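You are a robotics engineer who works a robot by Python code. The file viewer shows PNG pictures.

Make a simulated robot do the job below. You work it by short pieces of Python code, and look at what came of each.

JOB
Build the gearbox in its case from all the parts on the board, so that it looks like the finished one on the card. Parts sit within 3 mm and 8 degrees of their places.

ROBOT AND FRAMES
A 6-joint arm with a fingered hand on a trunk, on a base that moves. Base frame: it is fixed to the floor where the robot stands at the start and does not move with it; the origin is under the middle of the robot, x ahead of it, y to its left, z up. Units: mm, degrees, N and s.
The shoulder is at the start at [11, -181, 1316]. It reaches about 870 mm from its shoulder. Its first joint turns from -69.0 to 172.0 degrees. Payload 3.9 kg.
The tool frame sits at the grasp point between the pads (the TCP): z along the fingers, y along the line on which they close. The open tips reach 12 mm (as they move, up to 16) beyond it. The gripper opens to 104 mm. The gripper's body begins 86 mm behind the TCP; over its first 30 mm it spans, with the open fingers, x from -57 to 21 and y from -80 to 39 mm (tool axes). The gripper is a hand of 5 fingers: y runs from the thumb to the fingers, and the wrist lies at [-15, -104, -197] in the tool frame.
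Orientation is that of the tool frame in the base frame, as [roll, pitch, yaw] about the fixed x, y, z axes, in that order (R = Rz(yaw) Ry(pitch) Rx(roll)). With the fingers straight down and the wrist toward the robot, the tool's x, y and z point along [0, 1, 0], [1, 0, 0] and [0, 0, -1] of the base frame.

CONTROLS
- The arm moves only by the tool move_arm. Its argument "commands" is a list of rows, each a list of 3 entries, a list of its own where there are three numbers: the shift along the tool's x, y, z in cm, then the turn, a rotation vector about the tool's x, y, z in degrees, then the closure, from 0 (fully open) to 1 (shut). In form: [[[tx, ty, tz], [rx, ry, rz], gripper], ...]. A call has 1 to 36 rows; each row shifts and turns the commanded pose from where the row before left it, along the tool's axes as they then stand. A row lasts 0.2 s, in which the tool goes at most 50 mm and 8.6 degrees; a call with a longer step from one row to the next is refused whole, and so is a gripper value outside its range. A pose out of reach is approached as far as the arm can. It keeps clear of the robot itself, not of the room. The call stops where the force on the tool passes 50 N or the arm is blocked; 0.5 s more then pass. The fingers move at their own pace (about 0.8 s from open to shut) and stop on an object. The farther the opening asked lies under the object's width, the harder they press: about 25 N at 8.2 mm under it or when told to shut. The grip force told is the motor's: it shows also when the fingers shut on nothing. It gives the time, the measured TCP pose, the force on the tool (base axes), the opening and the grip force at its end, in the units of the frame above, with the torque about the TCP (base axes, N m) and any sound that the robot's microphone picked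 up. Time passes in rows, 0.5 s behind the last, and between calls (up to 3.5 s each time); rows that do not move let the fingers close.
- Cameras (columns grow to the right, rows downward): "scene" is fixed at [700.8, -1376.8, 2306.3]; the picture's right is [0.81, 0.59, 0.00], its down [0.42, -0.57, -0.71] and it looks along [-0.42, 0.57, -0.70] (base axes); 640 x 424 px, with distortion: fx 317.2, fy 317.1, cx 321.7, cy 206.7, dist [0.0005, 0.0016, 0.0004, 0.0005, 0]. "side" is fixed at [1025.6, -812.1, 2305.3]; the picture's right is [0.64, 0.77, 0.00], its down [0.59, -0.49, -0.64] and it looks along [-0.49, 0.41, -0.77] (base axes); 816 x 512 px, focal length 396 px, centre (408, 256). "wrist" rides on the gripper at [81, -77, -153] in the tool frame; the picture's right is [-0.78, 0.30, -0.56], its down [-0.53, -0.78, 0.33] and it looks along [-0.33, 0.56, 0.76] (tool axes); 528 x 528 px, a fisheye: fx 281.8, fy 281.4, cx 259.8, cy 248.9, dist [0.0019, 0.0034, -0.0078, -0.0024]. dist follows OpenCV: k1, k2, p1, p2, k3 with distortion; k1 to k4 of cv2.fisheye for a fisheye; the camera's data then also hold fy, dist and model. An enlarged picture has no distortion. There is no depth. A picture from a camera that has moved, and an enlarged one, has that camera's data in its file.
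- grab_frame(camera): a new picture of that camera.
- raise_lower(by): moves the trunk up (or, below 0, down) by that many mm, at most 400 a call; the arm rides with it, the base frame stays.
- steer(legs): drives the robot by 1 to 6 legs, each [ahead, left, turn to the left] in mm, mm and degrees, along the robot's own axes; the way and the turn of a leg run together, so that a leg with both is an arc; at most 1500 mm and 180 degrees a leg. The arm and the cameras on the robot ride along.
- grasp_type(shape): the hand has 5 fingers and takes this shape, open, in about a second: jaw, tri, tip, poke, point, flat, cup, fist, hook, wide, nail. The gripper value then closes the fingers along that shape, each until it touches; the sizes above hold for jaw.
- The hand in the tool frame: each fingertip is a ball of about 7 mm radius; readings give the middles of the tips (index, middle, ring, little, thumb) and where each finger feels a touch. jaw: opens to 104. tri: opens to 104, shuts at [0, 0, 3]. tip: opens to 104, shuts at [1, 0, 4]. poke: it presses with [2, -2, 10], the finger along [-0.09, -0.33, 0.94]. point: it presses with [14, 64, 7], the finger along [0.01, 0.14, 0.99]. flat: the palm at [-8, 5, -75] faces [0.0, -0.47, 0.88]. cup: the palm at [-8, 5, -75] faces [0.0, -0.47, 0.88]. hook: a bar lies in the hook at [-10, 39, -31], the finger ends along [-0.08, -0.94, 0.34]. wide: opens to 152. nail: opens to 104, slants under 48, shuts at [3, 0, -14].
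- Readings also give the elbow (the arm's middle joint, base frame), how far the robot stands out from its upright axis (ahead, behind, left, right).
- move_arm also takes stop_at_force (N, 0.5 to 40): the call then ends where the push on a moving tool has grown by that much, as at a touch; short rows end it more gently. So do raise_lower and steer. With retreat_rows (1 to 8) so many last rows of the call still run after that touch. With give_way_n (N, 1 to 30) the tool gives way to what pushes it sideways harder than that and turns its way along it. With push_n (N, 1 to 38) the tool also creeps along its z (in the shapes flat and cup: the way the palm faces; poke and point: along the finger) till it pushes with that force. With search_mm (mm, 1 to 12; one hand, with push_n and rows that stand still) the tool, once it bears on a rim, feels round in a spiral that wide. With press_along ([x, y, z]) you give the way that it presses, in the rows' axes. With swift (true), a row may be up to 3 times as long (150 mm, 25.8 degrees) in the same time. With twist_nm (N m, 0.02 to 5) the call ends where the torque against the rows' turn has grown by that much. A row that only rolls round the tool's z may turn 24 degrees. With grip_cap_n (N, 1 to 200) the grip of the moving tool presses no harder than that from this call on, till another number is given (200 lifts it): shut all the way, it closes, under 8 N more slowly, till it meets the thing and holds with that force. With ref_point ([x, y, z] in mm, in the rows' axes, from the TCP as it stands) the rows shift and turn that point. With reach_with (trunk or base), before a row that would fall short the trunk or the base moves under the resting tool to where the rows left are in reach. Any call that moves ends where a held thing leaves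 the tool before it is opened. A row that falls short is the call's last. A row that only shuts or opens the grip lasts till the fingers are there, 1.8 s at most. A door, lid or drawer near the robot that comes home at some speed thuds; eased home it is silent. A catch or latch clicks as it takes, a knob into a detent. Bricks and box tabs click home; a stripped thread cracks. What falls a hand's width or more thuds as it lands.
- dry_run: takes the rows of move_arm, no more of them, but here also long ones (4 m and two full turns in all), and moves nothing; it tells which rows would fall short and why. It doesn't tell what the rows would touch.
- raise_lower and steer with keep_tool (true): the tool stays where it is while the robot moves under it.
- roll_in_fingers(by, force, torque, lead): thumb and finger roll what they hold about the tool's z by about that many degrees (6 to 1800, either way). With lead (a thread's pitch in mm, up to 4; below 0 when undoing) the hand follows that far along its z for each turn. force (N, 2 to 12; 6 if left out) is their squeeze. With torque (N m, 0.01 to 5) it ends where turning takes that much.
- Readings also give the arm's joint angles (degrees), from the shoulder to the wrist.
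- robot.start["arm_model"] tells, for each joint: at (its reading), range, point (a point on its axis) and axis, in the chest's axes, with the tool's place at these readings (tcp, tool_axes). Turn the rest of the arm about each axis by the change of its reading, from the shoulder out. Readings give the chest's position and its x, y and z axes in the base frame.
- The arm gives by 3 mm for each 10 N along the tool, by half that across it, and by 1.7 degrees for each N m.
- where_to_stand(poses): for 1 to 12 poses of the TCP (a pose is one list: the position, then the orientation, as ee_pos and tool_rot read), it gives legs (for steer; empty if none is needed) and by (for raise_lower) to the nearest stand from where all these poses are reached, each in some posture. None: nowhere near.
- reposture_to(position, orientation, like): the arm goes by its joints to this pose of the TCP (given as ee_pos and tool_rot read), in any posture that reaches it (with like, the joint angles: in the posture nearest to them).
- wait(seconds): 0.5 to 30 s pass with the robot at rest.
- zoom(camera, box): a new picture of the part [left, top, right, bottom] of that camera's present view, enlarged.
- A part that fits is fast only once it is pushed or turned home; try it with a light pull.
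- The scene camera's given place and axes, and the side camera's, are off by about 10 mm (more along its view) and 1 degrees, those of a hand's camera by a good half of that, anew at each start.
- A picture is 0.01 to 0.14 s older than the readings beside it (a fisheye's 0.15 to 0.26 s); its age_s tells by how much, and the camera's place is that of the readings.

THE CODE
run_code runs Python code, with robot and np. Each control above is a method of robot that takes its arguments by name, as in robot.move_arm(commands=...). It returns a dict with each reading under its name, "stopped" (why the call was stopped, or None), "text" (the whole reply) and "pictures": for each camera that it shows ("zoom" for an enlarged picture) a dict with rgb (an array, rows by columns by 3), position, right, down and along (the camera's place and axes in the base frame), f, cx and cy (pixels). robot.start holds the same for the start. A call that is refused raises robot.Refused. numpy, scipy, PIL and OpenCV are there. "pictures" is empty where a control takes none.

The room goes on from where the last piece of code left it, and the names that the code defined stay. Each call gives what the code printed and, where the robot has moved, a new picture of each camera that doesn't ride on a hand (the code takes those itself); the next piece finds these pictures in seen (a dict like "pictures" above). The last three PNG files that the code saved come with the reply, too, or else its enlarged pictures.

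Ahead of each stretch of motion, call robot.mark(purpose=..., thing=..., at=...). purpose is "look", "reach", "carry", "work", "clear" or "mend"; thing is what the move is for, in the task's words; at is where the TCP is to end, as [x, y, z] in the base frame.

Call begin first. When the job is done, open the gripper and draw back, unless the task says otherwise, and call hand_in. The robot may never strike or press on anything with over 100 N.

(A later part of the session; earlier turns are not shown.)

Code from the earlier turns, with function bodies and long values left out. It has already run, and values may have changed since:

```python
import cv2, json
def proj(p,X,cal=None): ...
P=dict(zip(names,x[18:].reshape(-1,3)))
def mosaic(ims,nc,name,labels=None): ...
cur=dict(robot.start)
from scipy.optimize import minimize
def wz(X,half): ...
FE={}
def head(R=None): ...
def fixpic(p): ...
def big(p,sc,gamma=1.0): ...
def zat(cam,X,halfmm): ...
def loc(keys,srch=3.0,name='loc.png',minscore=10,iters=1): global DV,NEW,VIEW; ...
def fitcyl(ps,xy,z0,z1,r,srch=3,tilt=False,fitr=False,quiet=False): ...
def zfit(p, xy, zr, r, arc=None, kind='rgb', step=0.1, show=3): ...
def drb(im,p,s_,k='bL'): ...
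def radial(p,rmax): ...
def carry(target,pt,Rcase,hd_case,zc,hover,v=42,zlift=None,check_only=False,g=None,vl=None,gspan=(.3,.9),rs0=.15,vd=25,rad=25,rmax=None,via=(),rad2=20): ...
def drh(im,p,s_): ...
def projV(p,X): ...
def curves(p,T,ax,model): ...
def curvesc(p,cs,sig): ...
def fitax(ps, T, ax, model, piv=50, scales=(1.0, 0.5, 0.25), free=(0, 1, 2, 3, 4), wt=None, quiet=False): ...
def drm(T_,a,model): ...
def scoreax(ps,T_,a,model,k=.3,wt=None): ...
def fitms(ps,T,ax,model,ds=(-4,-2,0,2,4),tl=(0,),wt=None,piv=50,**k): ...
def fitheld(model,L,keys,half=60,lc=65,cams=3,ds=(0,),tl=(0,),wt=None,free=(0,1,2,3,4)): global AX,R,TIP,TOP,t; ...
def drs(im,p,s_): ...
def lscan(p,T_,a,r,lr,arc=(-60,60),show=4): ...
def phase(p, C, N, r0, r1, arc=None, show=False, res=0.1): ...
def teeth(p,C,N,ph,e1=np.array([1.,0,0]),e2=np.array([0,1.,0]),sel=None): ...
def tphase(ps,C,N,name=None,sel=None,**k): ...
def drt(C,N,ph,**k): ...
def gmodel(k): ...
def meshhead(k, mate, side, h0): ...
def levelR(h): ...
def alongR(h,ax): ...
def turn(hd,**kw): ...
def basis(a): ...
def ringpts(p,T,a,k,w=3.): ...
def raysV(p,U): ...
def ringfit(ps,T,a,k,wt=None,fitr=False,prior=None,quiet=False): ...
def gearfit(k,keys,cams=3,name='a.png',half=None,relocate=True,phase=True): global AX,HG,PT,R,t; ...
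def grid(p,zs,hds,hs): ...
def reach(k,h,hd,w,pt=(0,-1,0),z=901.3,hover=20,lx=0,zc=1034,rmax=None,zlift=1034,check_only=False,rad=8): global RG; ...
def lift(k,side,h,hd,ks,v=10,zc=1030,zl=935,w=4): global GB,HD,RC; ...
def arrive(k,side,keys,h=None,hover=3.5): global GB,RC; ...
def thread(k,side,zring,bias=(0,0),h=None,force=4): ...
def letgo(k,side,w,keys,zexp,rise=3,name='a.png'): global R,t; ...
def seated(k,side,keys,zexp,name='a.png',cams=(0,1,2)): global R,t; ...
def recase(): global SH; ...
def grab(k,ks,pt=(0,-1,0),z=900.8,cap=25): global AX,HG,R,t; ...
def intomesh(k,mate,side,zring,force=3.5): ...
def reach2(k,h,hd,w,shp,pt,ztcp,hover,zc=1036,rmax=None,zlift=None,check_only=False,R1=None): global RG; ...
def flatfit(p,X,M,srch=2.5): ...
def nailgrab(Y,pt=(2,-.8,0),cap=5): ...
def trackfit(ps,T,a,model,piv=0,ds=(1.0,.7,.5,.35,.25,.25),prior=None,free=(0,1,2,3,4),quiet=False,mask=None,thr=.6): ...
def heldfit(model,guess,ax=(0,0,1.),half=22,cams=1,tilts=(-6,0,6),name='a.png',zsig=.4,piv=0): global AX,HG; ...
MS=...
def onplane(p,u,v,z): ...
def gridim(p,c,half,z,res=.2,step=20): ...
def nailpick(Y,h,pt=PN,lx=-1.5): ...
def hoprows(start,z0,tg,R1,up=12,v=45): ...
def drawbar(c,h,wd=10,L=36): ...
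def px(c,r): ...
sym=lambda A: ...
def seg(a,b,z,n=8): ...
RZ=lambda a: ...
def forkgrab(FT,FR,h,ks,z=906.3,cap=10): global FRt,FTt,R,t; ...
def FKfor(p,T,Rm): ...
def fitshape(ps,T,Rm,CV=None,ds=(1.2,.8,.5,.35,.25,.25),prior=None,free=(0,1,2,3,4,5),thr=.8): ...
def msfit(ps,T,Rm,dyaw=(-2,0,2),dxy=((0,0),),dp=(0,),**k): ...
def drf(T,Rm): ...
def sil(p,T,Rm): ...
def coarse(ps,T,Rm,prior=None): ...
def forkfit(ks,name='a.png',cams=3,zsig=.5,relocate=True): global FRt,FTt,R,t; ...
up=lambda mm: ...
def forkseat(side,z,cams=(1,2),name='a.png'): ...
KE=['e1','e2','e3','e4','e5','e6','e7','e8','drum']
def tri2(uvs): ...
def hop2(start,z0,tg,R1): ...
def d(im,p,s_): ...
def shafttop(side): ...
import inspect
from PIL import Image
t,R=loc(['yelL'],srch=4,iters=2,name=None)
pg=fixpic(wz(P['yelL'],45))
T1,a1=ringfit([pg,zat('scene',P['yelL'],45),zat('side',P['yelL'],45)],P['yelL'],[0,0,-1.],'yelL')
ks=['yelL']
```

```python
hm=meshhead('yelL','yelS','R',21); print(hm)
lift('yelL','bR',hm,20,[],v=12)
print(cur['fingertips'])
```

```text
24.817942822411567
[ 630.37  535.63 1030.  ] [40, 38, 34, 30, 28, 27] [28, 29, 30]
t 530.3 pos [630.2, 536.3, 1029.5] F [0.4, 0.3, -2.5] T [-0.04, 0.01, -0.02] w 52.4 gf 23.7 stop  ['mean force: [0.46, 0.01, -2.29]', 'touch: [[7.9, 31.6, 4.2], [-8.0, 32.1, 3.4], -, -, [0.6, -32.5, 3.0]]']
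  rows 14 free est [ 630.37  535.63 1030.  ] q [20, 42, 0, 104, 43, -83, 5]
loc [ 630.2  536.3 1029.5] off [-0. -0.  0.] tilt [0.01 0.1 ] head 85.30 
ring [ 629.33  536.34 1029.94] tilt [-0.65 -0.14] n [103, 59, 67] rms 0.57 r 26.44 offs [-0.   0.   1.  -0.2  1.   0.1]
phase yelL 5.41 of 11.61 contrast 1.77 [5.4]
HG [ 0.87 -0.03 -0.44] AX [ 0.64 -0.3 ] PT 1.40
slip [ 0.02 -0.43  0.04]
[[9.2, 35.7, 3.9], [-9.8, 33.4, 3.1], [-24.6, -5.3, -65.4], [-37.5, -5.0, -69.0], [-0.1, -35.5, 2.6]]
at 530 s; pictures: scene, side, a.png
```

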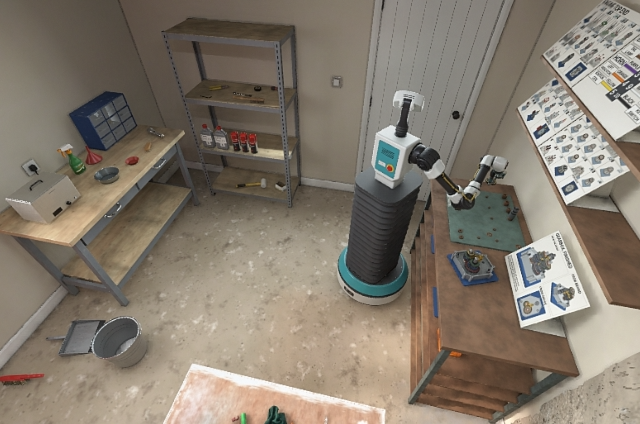

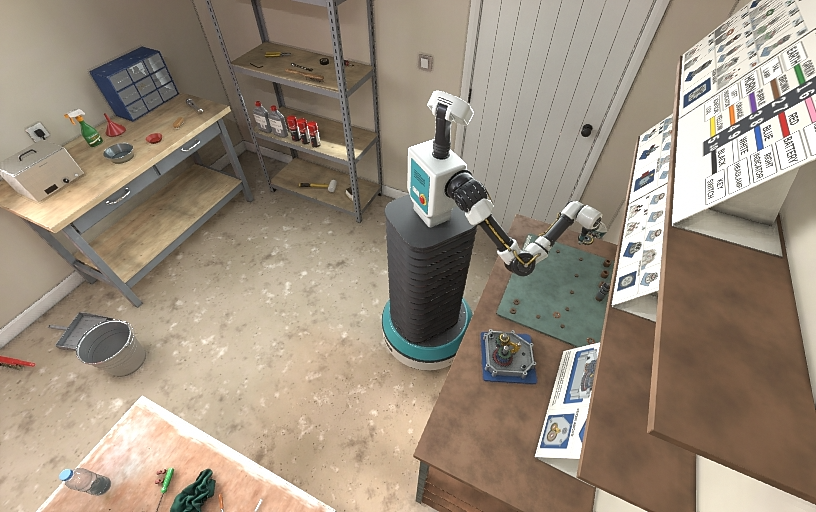

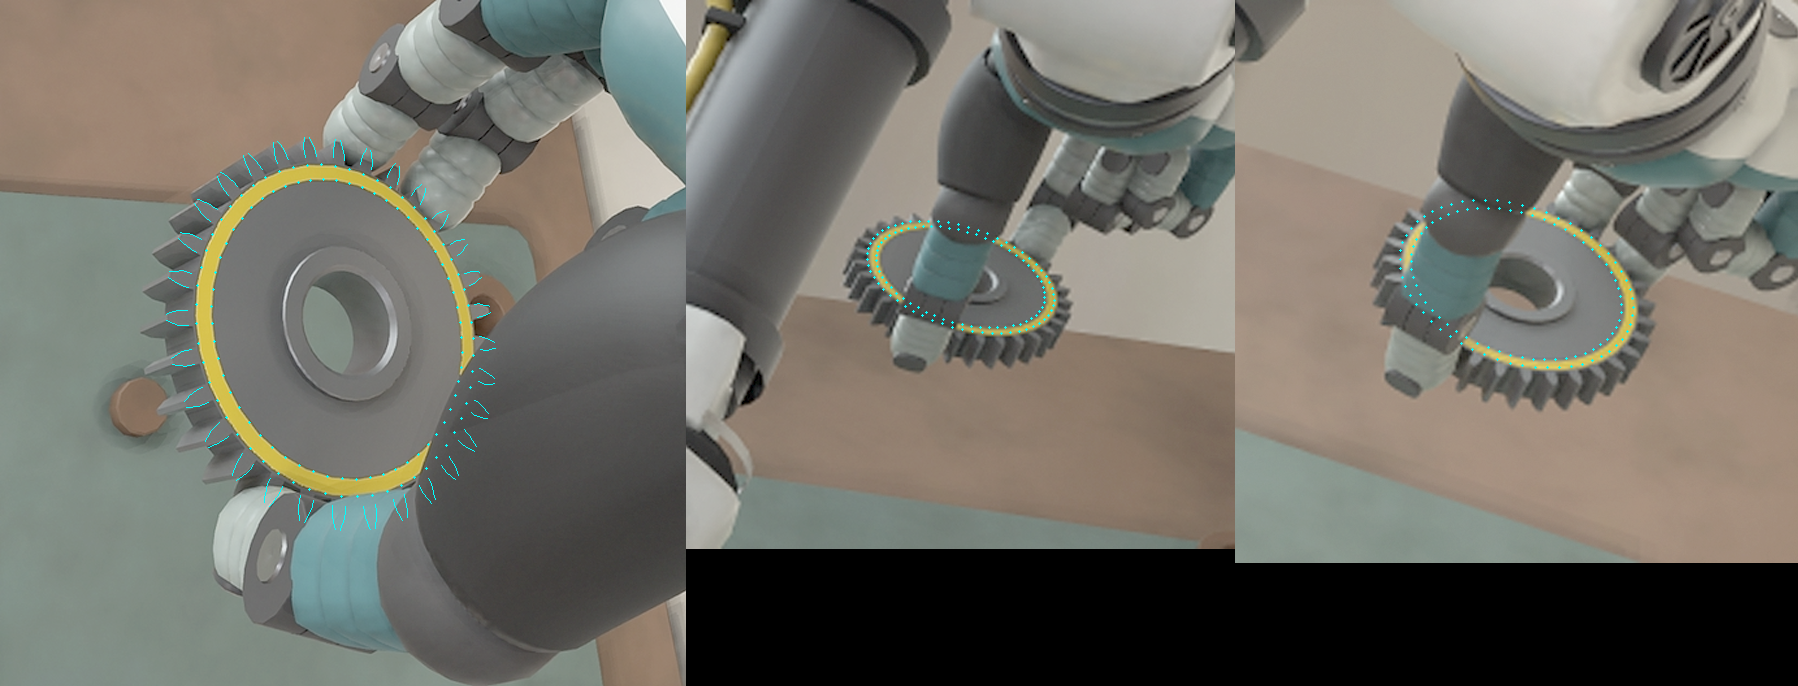

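```python
arrive('yelL','bR',KE,h=meshhead('yelL','yelS','R',23))
print(cur['fingertips'], meshhead('yelL','yelS','R',head(R)), head(R))
```

```text
t 533.2 pos [756.0, -112.9, 1030.8] F [1.2, -0.4, -2.7] T [-0.04, 0.04, 0.03] w 52.0 gf 24.5 stop  ['touch: [[7.2, 32.9, 3.6], [-7.0, 32.0, 3.5], -, -, [-0.1, -33.3, 2.8]]']
  base [137.4, 102.4, 20.4]
t 534.3 pos [753.4, -114.7, 1024.7] F [0.4, 0.5, -2.4] T [0.03, 0.03, -0.03] w 51.5 gf 24.0 stop  ['mean force: [-0.1, 0.35, -2.66]', 'touch: [[7.3, 32.3, 4.0], [-8.4, 31.3, 3.2], -, -, [-0.8, -32.2, 2.7]]']
  rows 5 free est [ 752.2  -115.87 1023.57] q [18, 43, 0, 105, 43, -81, 6]
loc [ 752.95 -116.78 1024.25] off [-0.45 -2.08 -0.45] tilt [ 0.28 -0.42] head 24.46 e1:0.16 e2:0.09 e3:0.06 e4:0.05 e5:0.73 e7:0.24 e8:0.11 drum:0.12
loc [ 753.1  -116.8  1024.12] off [-0.3  -2.1  -0.58] tilt [ 0.21 -0.38] head 24.48 e1:0.16 e2:0.10 e3:0.11 e4:0.17 e5:4.05 e7:0.16 e8:0.13 drum:0.08
ring [ 752.06 -114.7  1024.3 ] tilt [ 0.17 -1.72] n [107, 72, 37] rms 0.41 r 26.44 offs [-0.   0.   0.  -0.2  0.2  0.1]
phase yelL 4.63 of 11.61 contrast 1.58 [4.6]
HG [ 2.34 -0.07 -0.19] AX [-1.19 -0.59] PT 3.37
slip [ 1.47 -0.04  0.25] bore off [0.3  0.04 3.8 ]
[[7.7, 35.5, 3.5], [-7.7, 33.8, 2.7], [-25.1, -5.0, -64.5], [-37.5, -5.0, -69.0], [-0.1, -35.5, 2.6]] 22.61209147647091 24.47813687026566
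at 534 s; pictures: scene, side, loc.png, a.png
```

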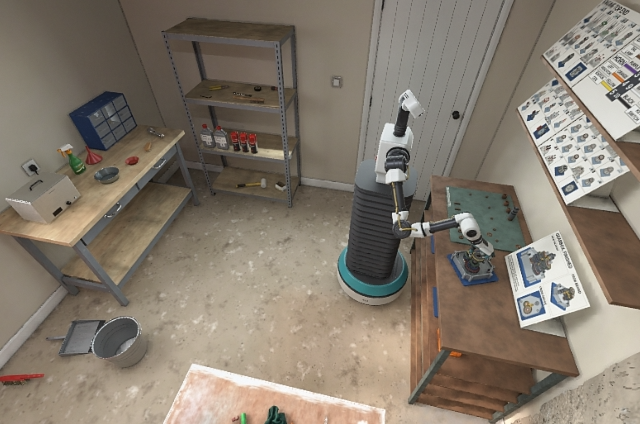

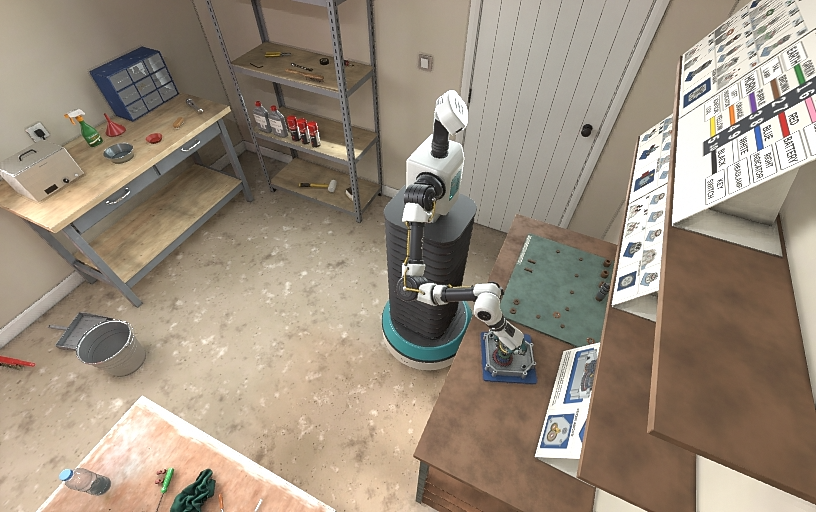

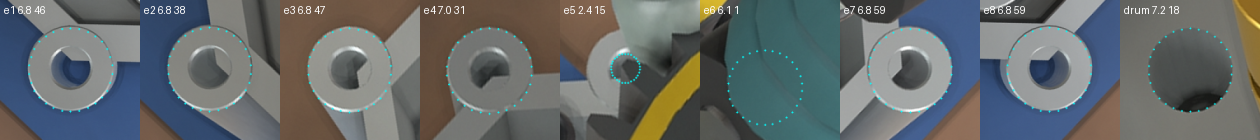

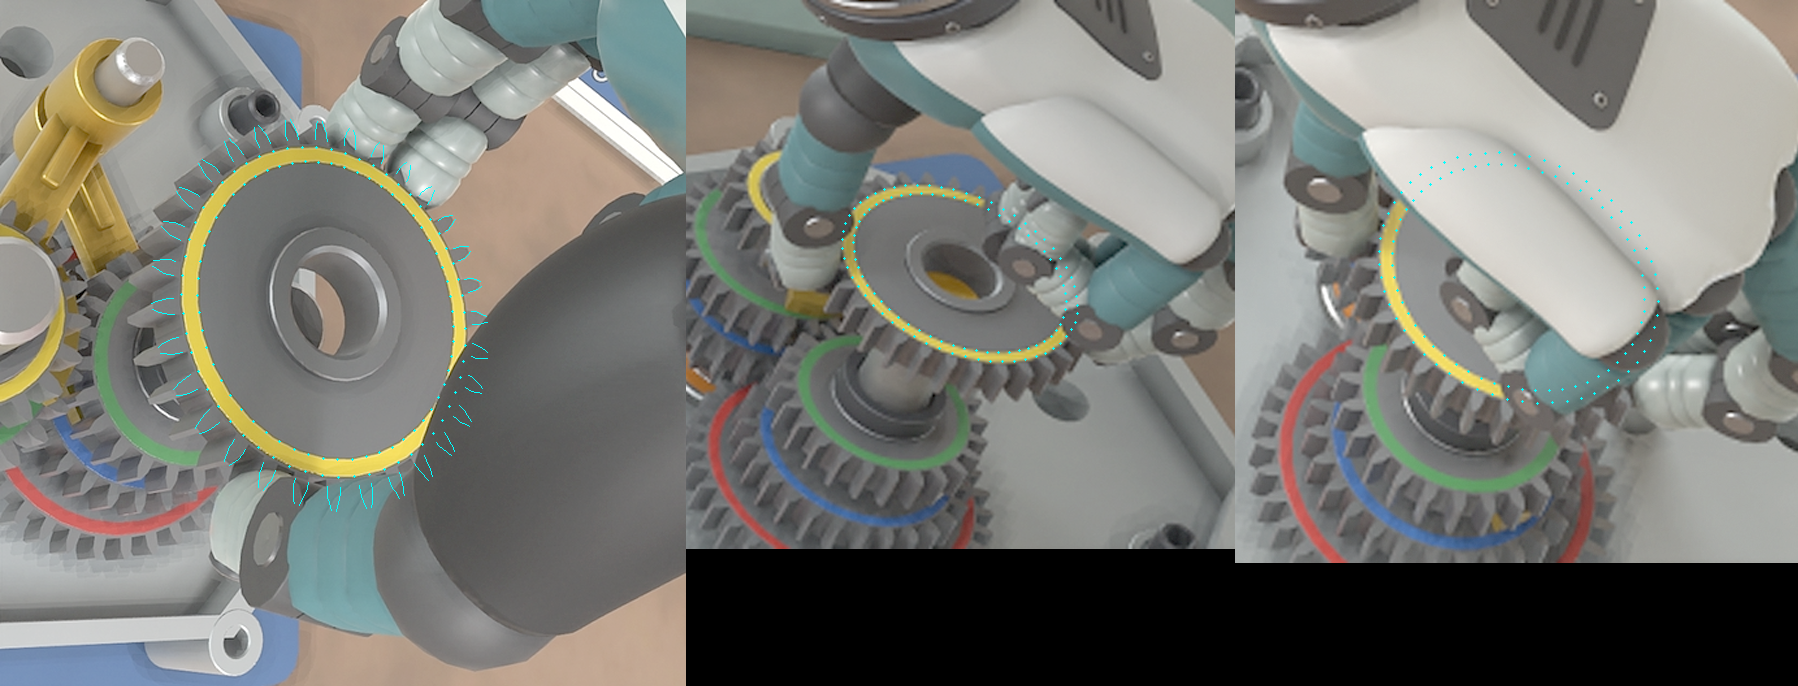

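```python
KE2=[k for k in KE if k not in('e5','e6')]
thread('yelL','bR',1004.6,bias=(.1,-.25),h=meshhead('yelL','yelS','R',23))
print(cur['stopped'],cur['fingertips'])
T1,a1,ph=gearfit('yelL',KE2); print('off',T1-P['bR'])
seated('yelS','bL',None if False else KE2,990.6,cams=(0,),name=None)
print(meshhead('yelL','yelS','R',head(R)), head(R))
```

```text
t 536.1 pos [751.2, -115.9, 1004.1] F [-0.6, 0.2, -1.9] T [0.0, 0.0, -0.02] w 51.5 gf 24.1 stop  ['mean force: [0.07, -0.16, -3.0]', 'touch: [[7.9, 31.8, 3.8], [-8.0, 31.3, 3.1], -, -, [-0.6, -32.1, 3.6]]']
  rows 8 free est [ 752.82 -117.34 1004.36] q [16, 43, 0, 104, 42, -78, 8]
None [[7.7, 35.5, 3.5], [-7.7, 33.8, 2.7], [-25.1, -5.0, -64.5], [-37.5, -5.0, -69.0], [-0.1, -35.5, 2.6]]
loc [ 752.14 -116.78 1004.4 ] off [ 0.94 -0.88  0.3 ] tilt [0.26 1.32] head 22.74 e1:0.19 e2:0.06 e3:0.11 e4:0.10 e7:0.22 e8:0.13 drum:0.07
ring [ 751.14 -114.67 1004.37] tilt [0.2  0.09] n [108, 77, 31] rms 0.46 r 26.44 offs [-0.   0.   0.3 -0.2  0.3 -0.1]
phase yelL 2.72 of 11.61 contrast 1.67 [2.7]
HG [ 2.33 -0.1   0.07] AX [-1.12 -0.53] PT 3.20
off [-0.66  0.41 85.66]
loc [ 752.16 -116.84 1004.65] off [ 0.96 -0.94  0.55] tilt [0.28 1.32] head 22.76 e1:0.19 e2:0.07 e3:0.10 e4:0.11 e7:0.20 e8:0.12 drum:0.07
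ring [715.23 -80.8  991.04] tilt [0.58 0.08] n [85] rms 0.22 r 14.44 offs [0. 0.]
phase yelS 14.24 of 18.95 contrast 1.87 [14.2]
yelS off [-0.2  -0.01  0.44]
22.719392409617555 22.760567922369578
at 538 s; pictures: scene, side, a.png
```

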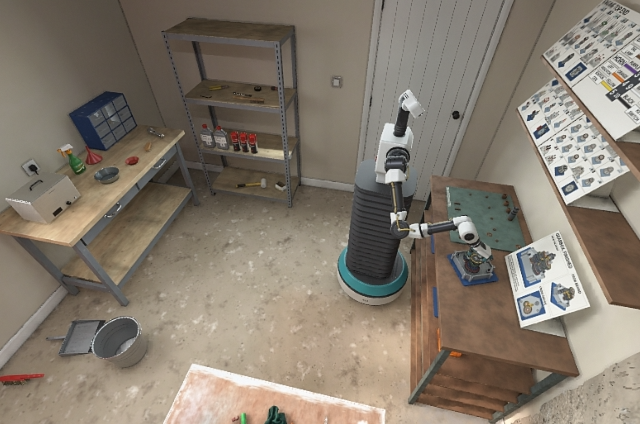

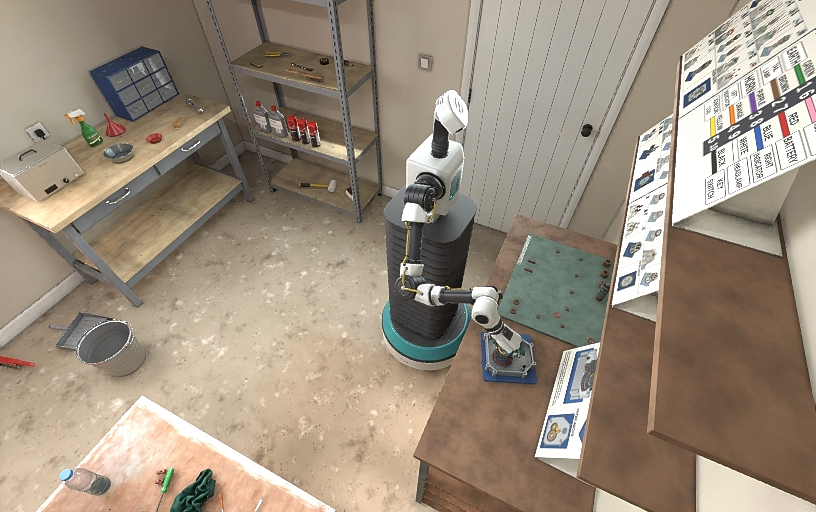

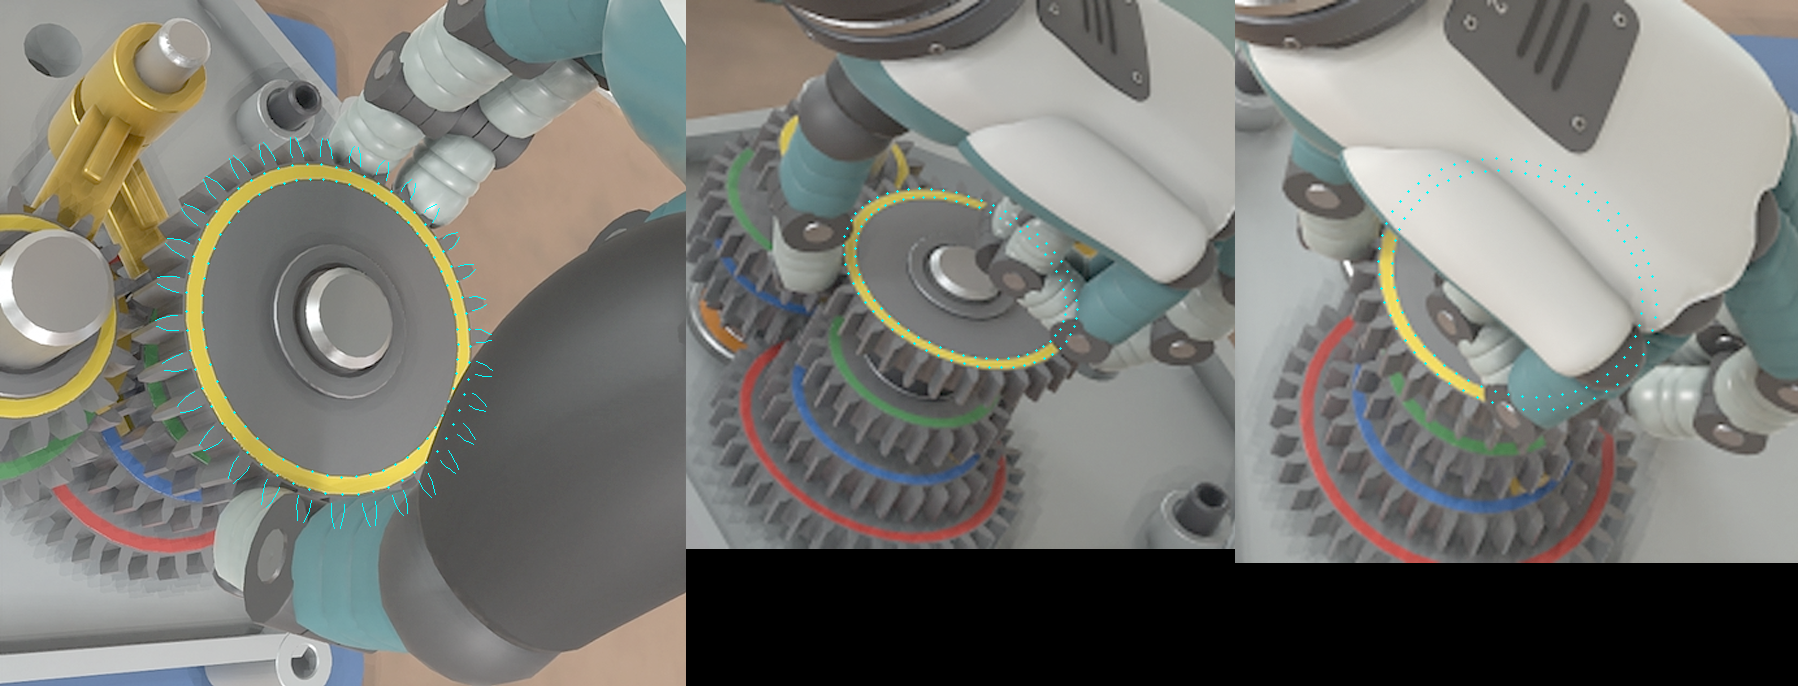

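```python
intomesh('yelL','yelS','bR',991.6)
print(cur['stopped'],cur['fingertips'])
T1,a1,ph=gearfit('yelL',KE2); print('off',T1-P['bR'], T1[2])
```

```text
t 539.4 pos [752.9, -117.3, 991.6] F [0.5, -0.8, -1.8] T [-0.03, -0.01, -0.01] w 50.6 gf 23.8 stop  ['touch: [[9.8, 33.4, 3.5], [-8.8, 29.9, 3.1], -, -, [-0.4, -31.4, 3.2]]']
  rows 5 free est [ 752.8  -117.2   991.63] q [15, 42, 0, 103, 41, -76, 6]
None [[10.0, 34.8, 4.5], [-11.1, 33.4, 4.1], [-25.1, -5.0, -64.5], [-37.5, -5.0, -69.0], [-0.1, -35.5, 2.6]]
loc [ 752.9  -117.29  991.83] off [0.   0.01 0.23] tilt [0.32 1.31] head 22.79 e1:0.22 e2:0.04 e3:0.12 e4:0.12 e7:0.34 e8:0.08 drum:0.10
ring [ 751.77 -113.32  991.63] tilt [ 0.64 -0.93] n [114, 67, 26] rms 0.58 r 26.44 offs [-0.   0.   0.2 -1.2  0.4 -0.8]
phase yelL 4.93 of 11.61 contrast 1.74 [4.8]
HG [4.1  0.5  0.28] AX [-2.19 -0.57] PT 5.37
off [-0.03  1.77 72.92] 991.6337821887606
at 540 s; pictures: scene, side, a.png
```

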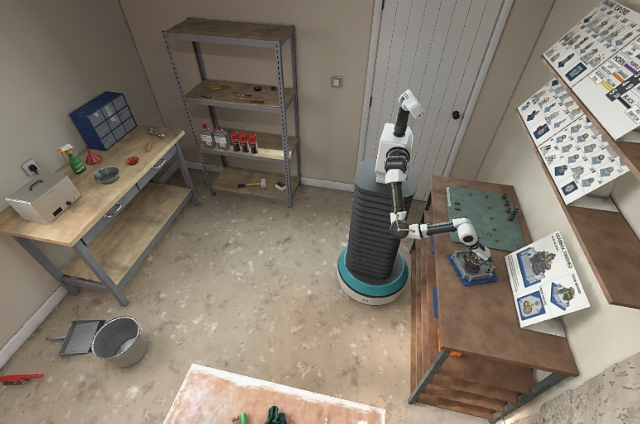

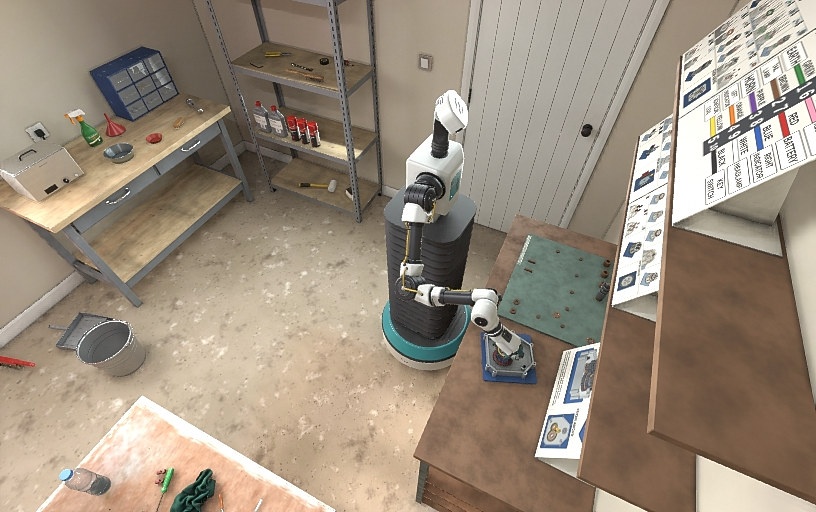

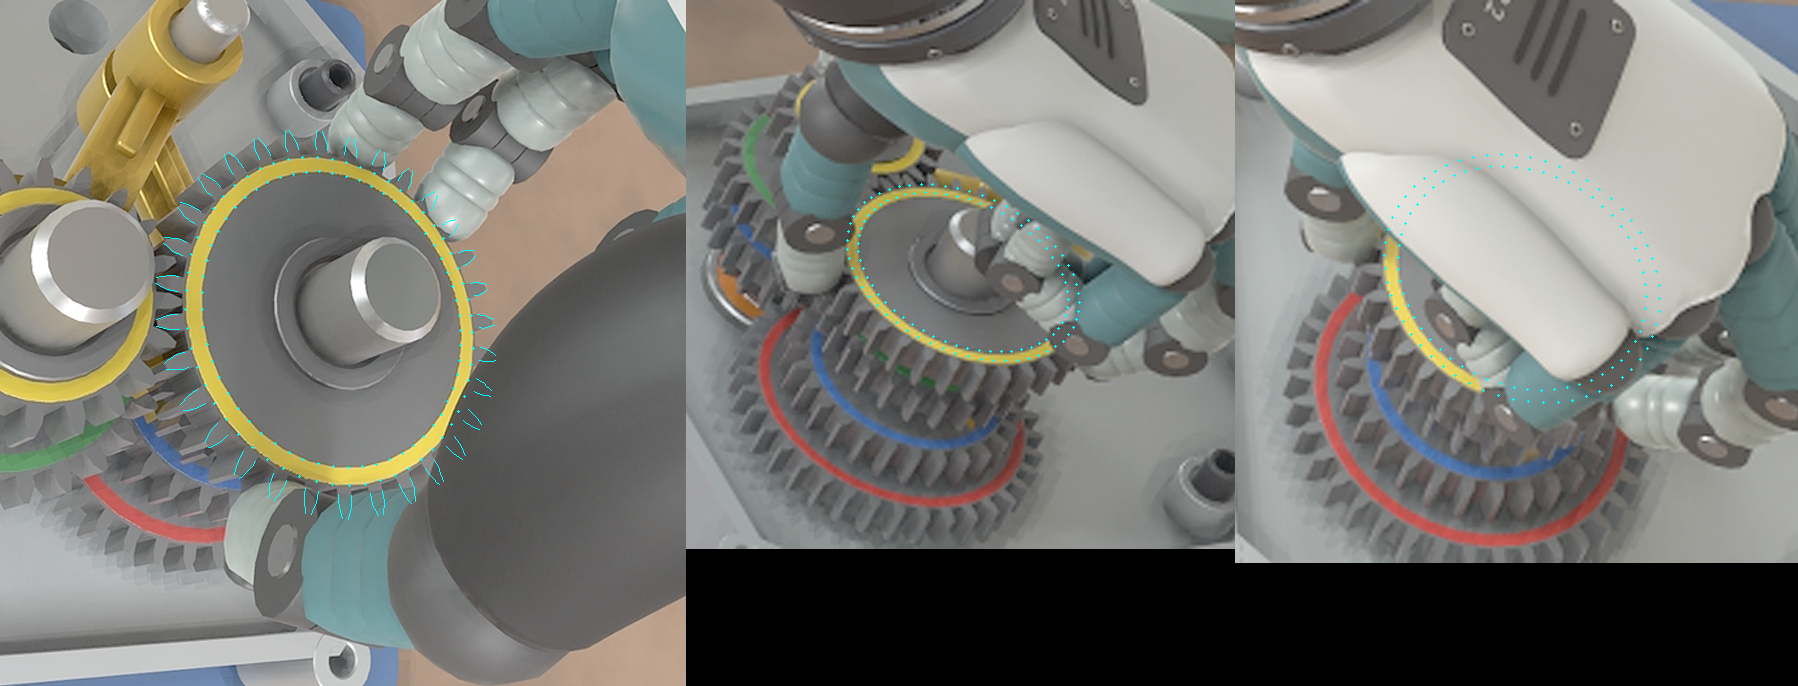

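```python
letgo('yelL','bR',74,KE2,990.6)
print(cur['fingertips'])
```

```text
t 541.6 pos [753.2, -116.0, 995.1] F [-0.2, -0.6, -0.3] T [-0.01, -0.01, -0.03] w 73.0 gf 0.1 stop  ['mean force: [0.0, -0.18, 0.0]']
  rows 4 free est [ 752.9  -117.29  994.83] head 22.8 q [15, 42, 0, 103, 42, -76, 7]
loc [ 752.45 -117.22  994.69] off [-0.75 -1.22 -0.41] tilt [0.28 1.35] head 22.79 e1:0.13 e2:0.10 e3:0.07 e4:0.05 e8:0.09 drum:0.11
ring [ 751.63 -114.64  990.7 ] tilt [-0.33 -0.4 ] n [120, 83, 32] rms 0.44 r 26.44 offs [-0.   0.   0.4 -0.3  0.5 -0.1]
phase yelL 5.41 of 11.61 contrast 2.35 [5.4]
yelL off [-0.17  0.45  0.1 ]
[[9.0, 45.6, 4.9], [-9.3, 44.0, 4.0], [-25.8, -7.1, -56.5], [-35.3, -8.3, -63.4], [-0.2, -45.1, 2.9]]
at 542 s; pictures: scene, side, a.png
```

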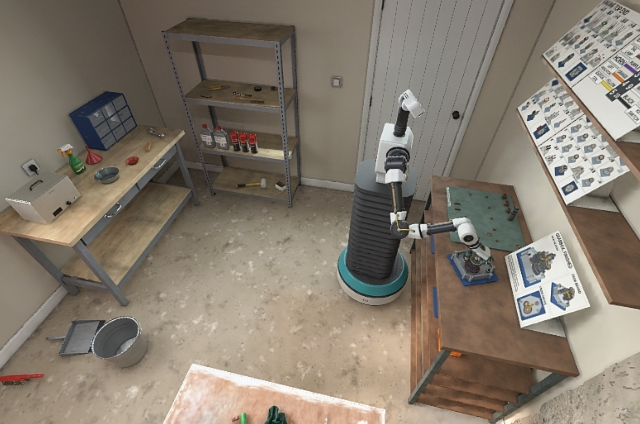

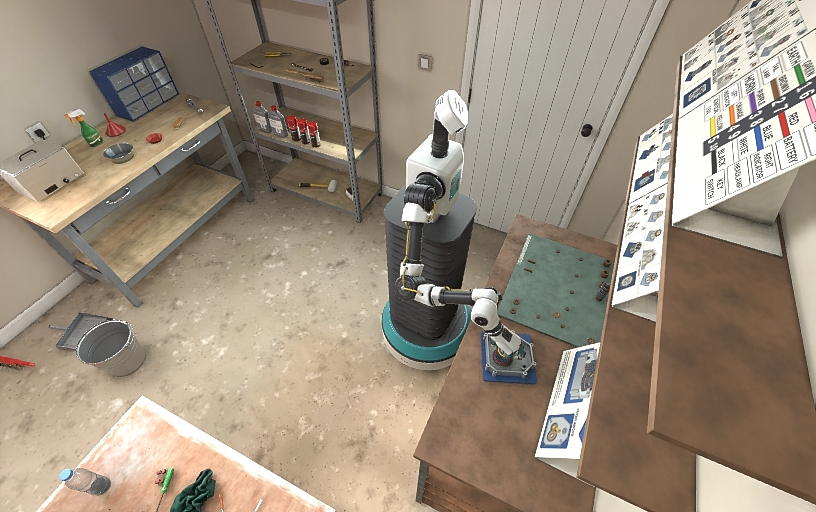

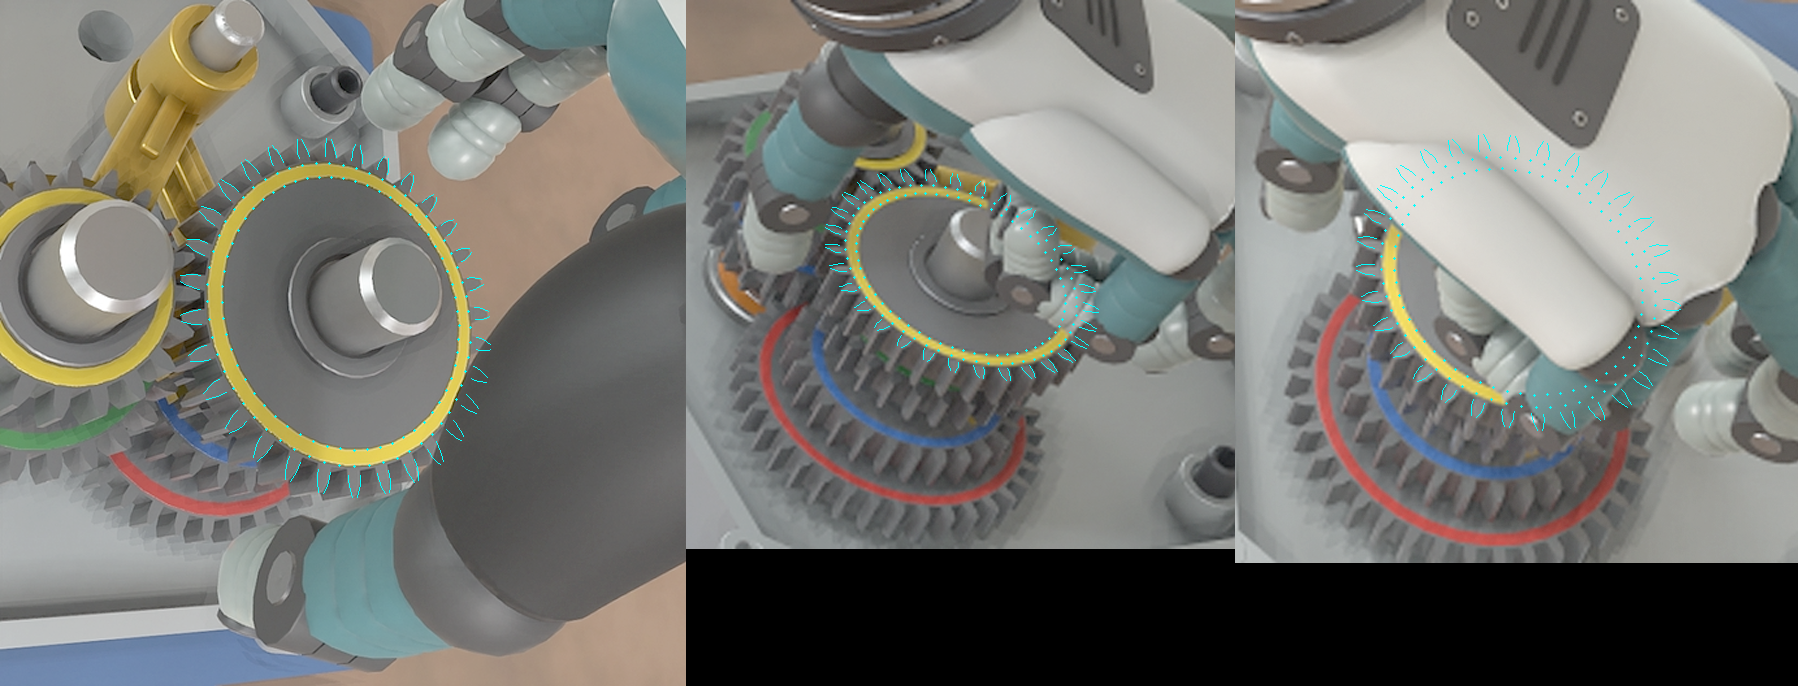

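```python
C=np.array([825,427,945.])
ims=[zat('scene',C,75)['rgb'],zat('side',C,75)['rgb']]
mosaic([cv2.resize(i,(int(i.shape[1]*700/i.shape[0]),700)) for i in ims][:1],1,'a.png') if False else None
Image.fromarray(np.hstack([cv2.resize(i,(int(i.shape[1]*600/i.shape[0]),600),interpolation=cv2.INTER_CUBIC) for i in ims])).save('a.png')
z=robot.zoom(camera='scene',box=[500,228,600,328])['pictures']['zoom']['rgb']; Image.fromarray(z).save('b.png')
z=robot.zoom(camera='scene',box=[510,238,570,288])['pictures']['zoom']['rgb']; Image.fromarray(cv2.resize(z,None,fx=1.7,fy=1.7,interpolation=cv2.INTER_CUBIC)).save('c.png')
print(MS)
```

```text
[('c', 11.9, 0, (-90, 90)), ('c', 11.9, 0, (90, 270)), ('c', 9.7, 0, (-90, 90)), ('c', 9.7, 0, (90, 270)), ('c', 12.5, 6.5, (-70, 50)), ('c', 9, 0.7, (110, 250)), ('c', 9, 6.4, (120, 240))]
at 542 s; pictures: a.png, b.png, c.png
```

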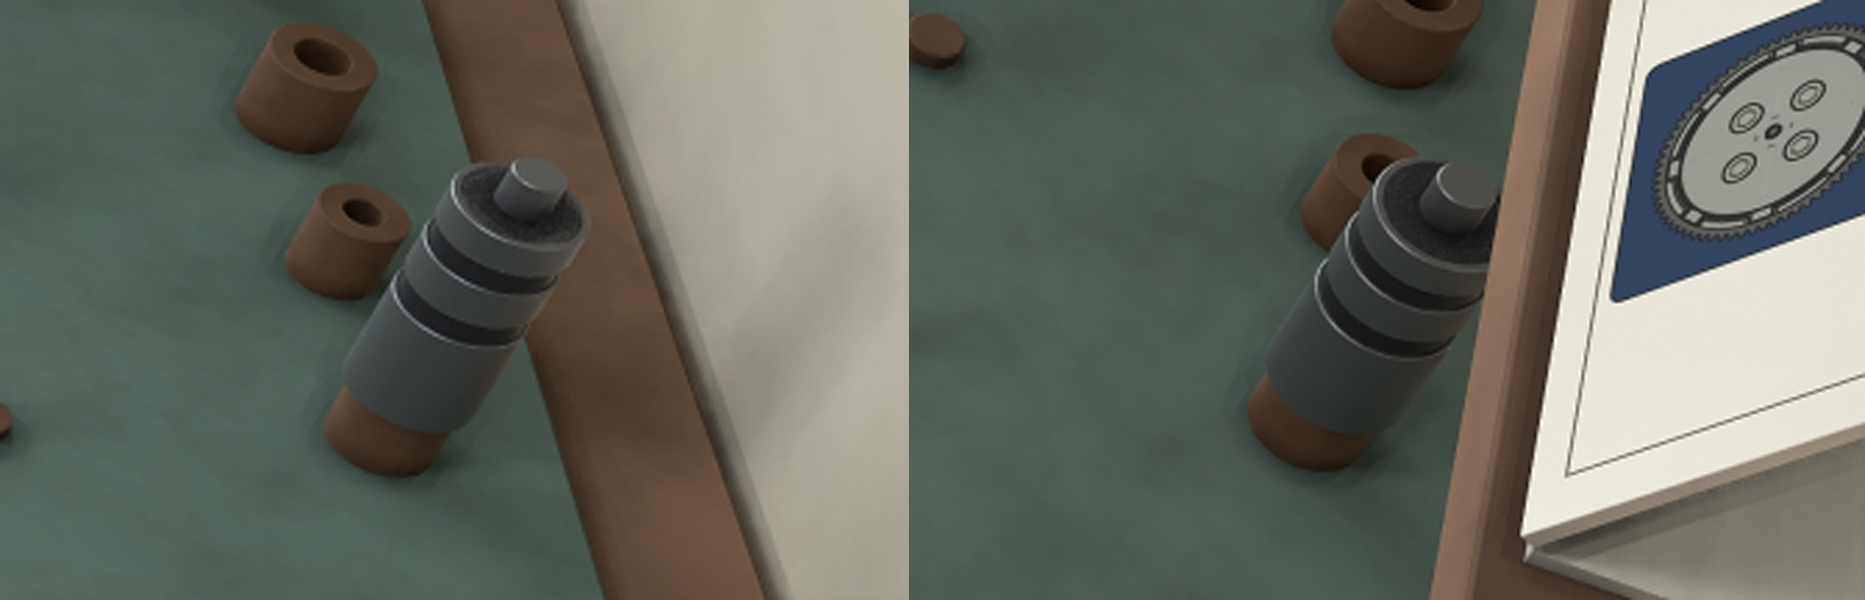

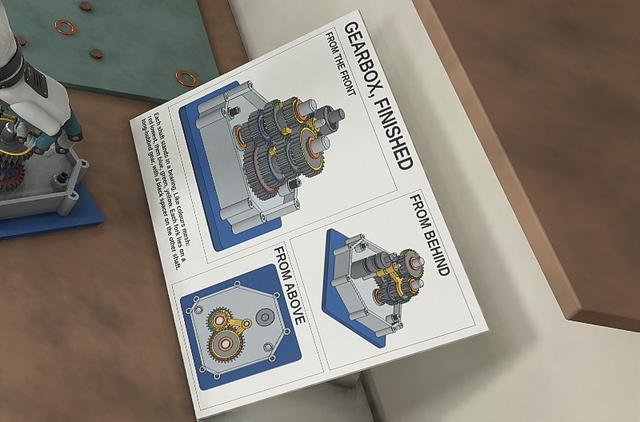

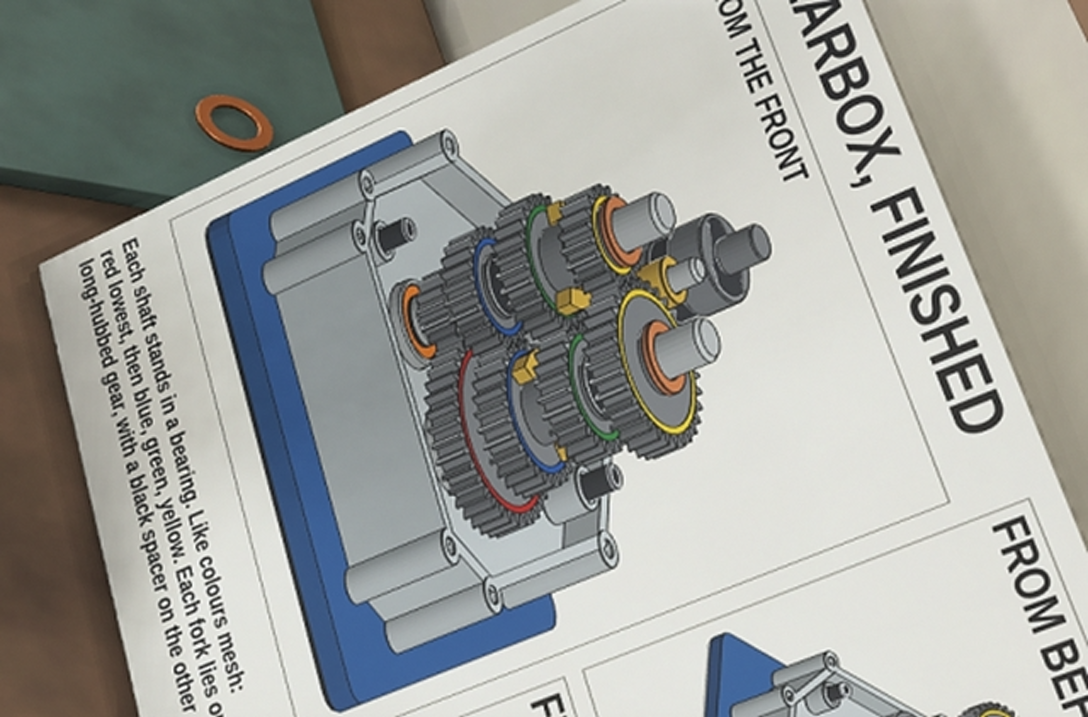

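```python
grid(P['drumT'],[970,1000,1050],[50,53,56,59,62,65],[20,25,30,35,40,45,50,60])
grid(P['drum'],[975,1000,1040],[20,22,24,26,28,30],[-20,-15,-10,-5,0,5,10,15])
C=np.array([825,427,945.]); ps=[zat('scene',C,65),zat('side',C,65)]
(A,B),r=fitcyl(ps,(825,427),920,942,17.3,fitr=True)
# model from the body top downward
def look(T,a,M,ps,name='a.png',s_=1.9):
    ims=[]
    for p in ps:
        im=big(p,s_,.6); drm(T,a,M)(im,p,s_); h=im.shape[0]; u=(proj(p,T+a*35)[0]+.5)*s_; a0=int(np.clip(u-h*.4,0,im.shape[1]-h*.8)); ims.append(im[:,a0:a0+int(h*.8)])
    H=max(i.shape[0] for i in ims); Image.fromarray(np.hstack([np.pad(i,((0,H-i.shape[0]),(0,0),(0,0))) for i in ims])).save(name)
T=np.array([A[0],A[1],982.]); a=np.array([0,0,-1.])
for p in ps:
    ls=np.arange(-4,75,.25); sc=[curvesc(p,curves(p,T,a,[('c',r,l,(-50,50))]),1.2) for l in ls]; sc=np.array(sc)
    print(p['cam'],[(float(ls[i]),round(float(sc[i]),1)) for i in range(1,len(ls)-1) if sc[i]>sc[i-1] and sc[i]>sc[i+1] and sc[i]>sc.max()*.25])
look(T,a,[('c',r,0,(0,360)),('c',7,-11,(0,360)),('s',r,40,68),('c',r,68,(-90,90))],ps)
```

```text
20   25   30   35   40   45   50   60
  50    26   27   28   29   30   31   32   30
  53    30   31   32   33   34   35   36   36
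  56    33   34   35   35   35   35   35   34
  59    32   32   33   33   33   34   34   34
  62    30   31   31   32   32   33   33   33
  65    28   29   30   31   32   32   33   33
       -20  -15  -10   -5    0    5   10   15
  20    10   11   13   15   17   20   23   24
  22    13   15   17   19   22   23   23   24
  24    17   18   19   21   22   23   24   25
  26    16   18   19   20   22   23   25   26
  28    16   17   19   20   22   24   26   28
  30    15   17   19   21   23   26   28   27
cyl [824.85 430.78   0.     0.    16.95] score 9.10
scene [(-1.75, 1.8), (1.0, 3.9), (3.0, 3.5), (13.0, 3.8), (19.75, 4.2), (20.75, 3.2), (33.0, 3.8), (39.75, 4.3), (40.75, 3.1), (74.25, 2.3)]
side [(1.5, 3.6), (3.0, 2.5), (3.75, 2.3), (4.75, 3.6), (14.75, 3.5), (21.0, 4.2), (23.0, 3.1), (34.75, 3.5), (41.25, 4.3), (43.25, 3.3)]
at 542 s; pictures: a.png
```

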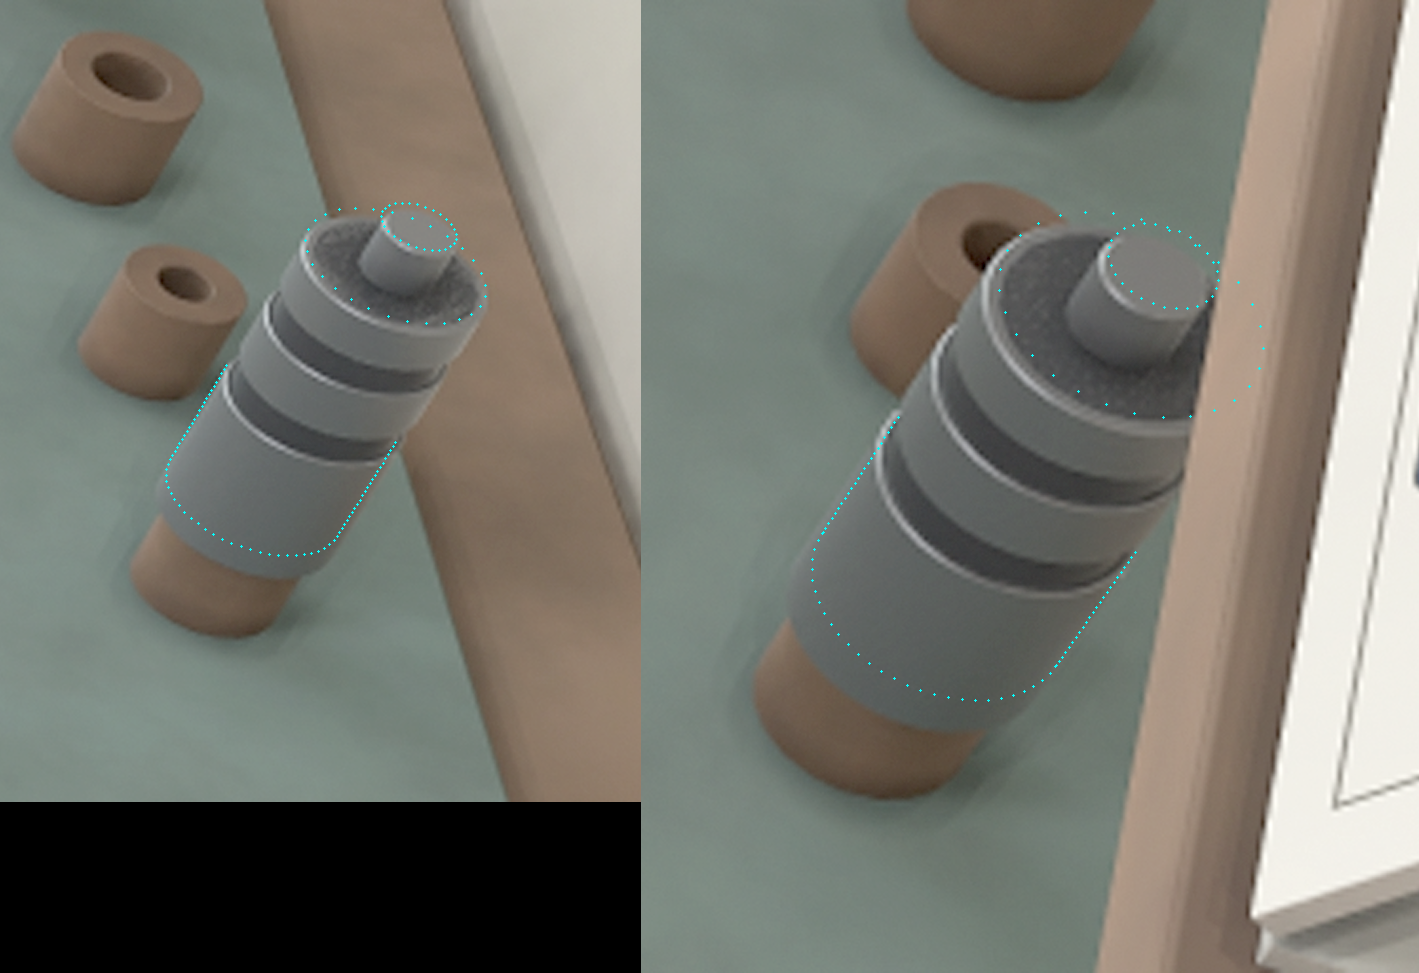

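```python
def dmodel(r=17.,l1=11.,l2=18.,l3=31.,l4=38.,l5=72.,hp=12.):
    return [('c',r-.6,0,(100,260)),('c',r,l1,(-70,70)),('c',r,l3,(-70,70)),('c',r,l5,(-80,80)),('s',r,l4+2,l5-2),('s',r,l2+2,l3-1),('s',r,1,l1-1),('s',7,-hp+1,-1),('c',6.5,-hp,(100,260)),('c',7,0,(-70,70))]
def scd(x,k):
    M=dmodel(x[3],x[4],18,x[5],38,x[6],x[7]); T_=x[:3]
    return -sum(curvesc(p,curves(p,T_,a,M),max(1.,round(k*p['f']/np.linalg.norm(T_-p['position']),1))) for p in ps)
best=[]
for s_ in(-4,-2,0,2):
    x=np.array([824.5,430.3-1.5-s_*1.0,981+s_*.9-0,17,11,31,72,12.])
    for k in(1.,.5,.25,.25):
        x=minimize(scd,x,args=(k,),method='Nelder-Mead',options=dict(xatol=.02,fatol=1e-3,maxfev=1500,initial_simplex=x+np.vstack([np.zeros(8),np.eye(8)*k]))).x
    best.append((scd(x,.25),x)); print(round(best[-1][0],1),x)
x=min(best,key=lambda b:b[0])[1]
look(x[:3],a,dmodel(x[3],x[4],18,x[5],38,x[6],x[7]),ps)
```

```text
-60.6 [825.33 426.1  982.    17.54   8.99  29.01  70.    13.66]
-63.1 [825.31 426.19 984.08  17.56  11.13  31.16  72.15  11.49]
-63.1 [825.3  426.18 984.09  17.55  11.13  31.16  72.14  11.48]
-63.1 [825.3  426.17 984.09  17.56  11.13  31.15  72.14  11.5 ]
at 542 s; pictures: a.png
```

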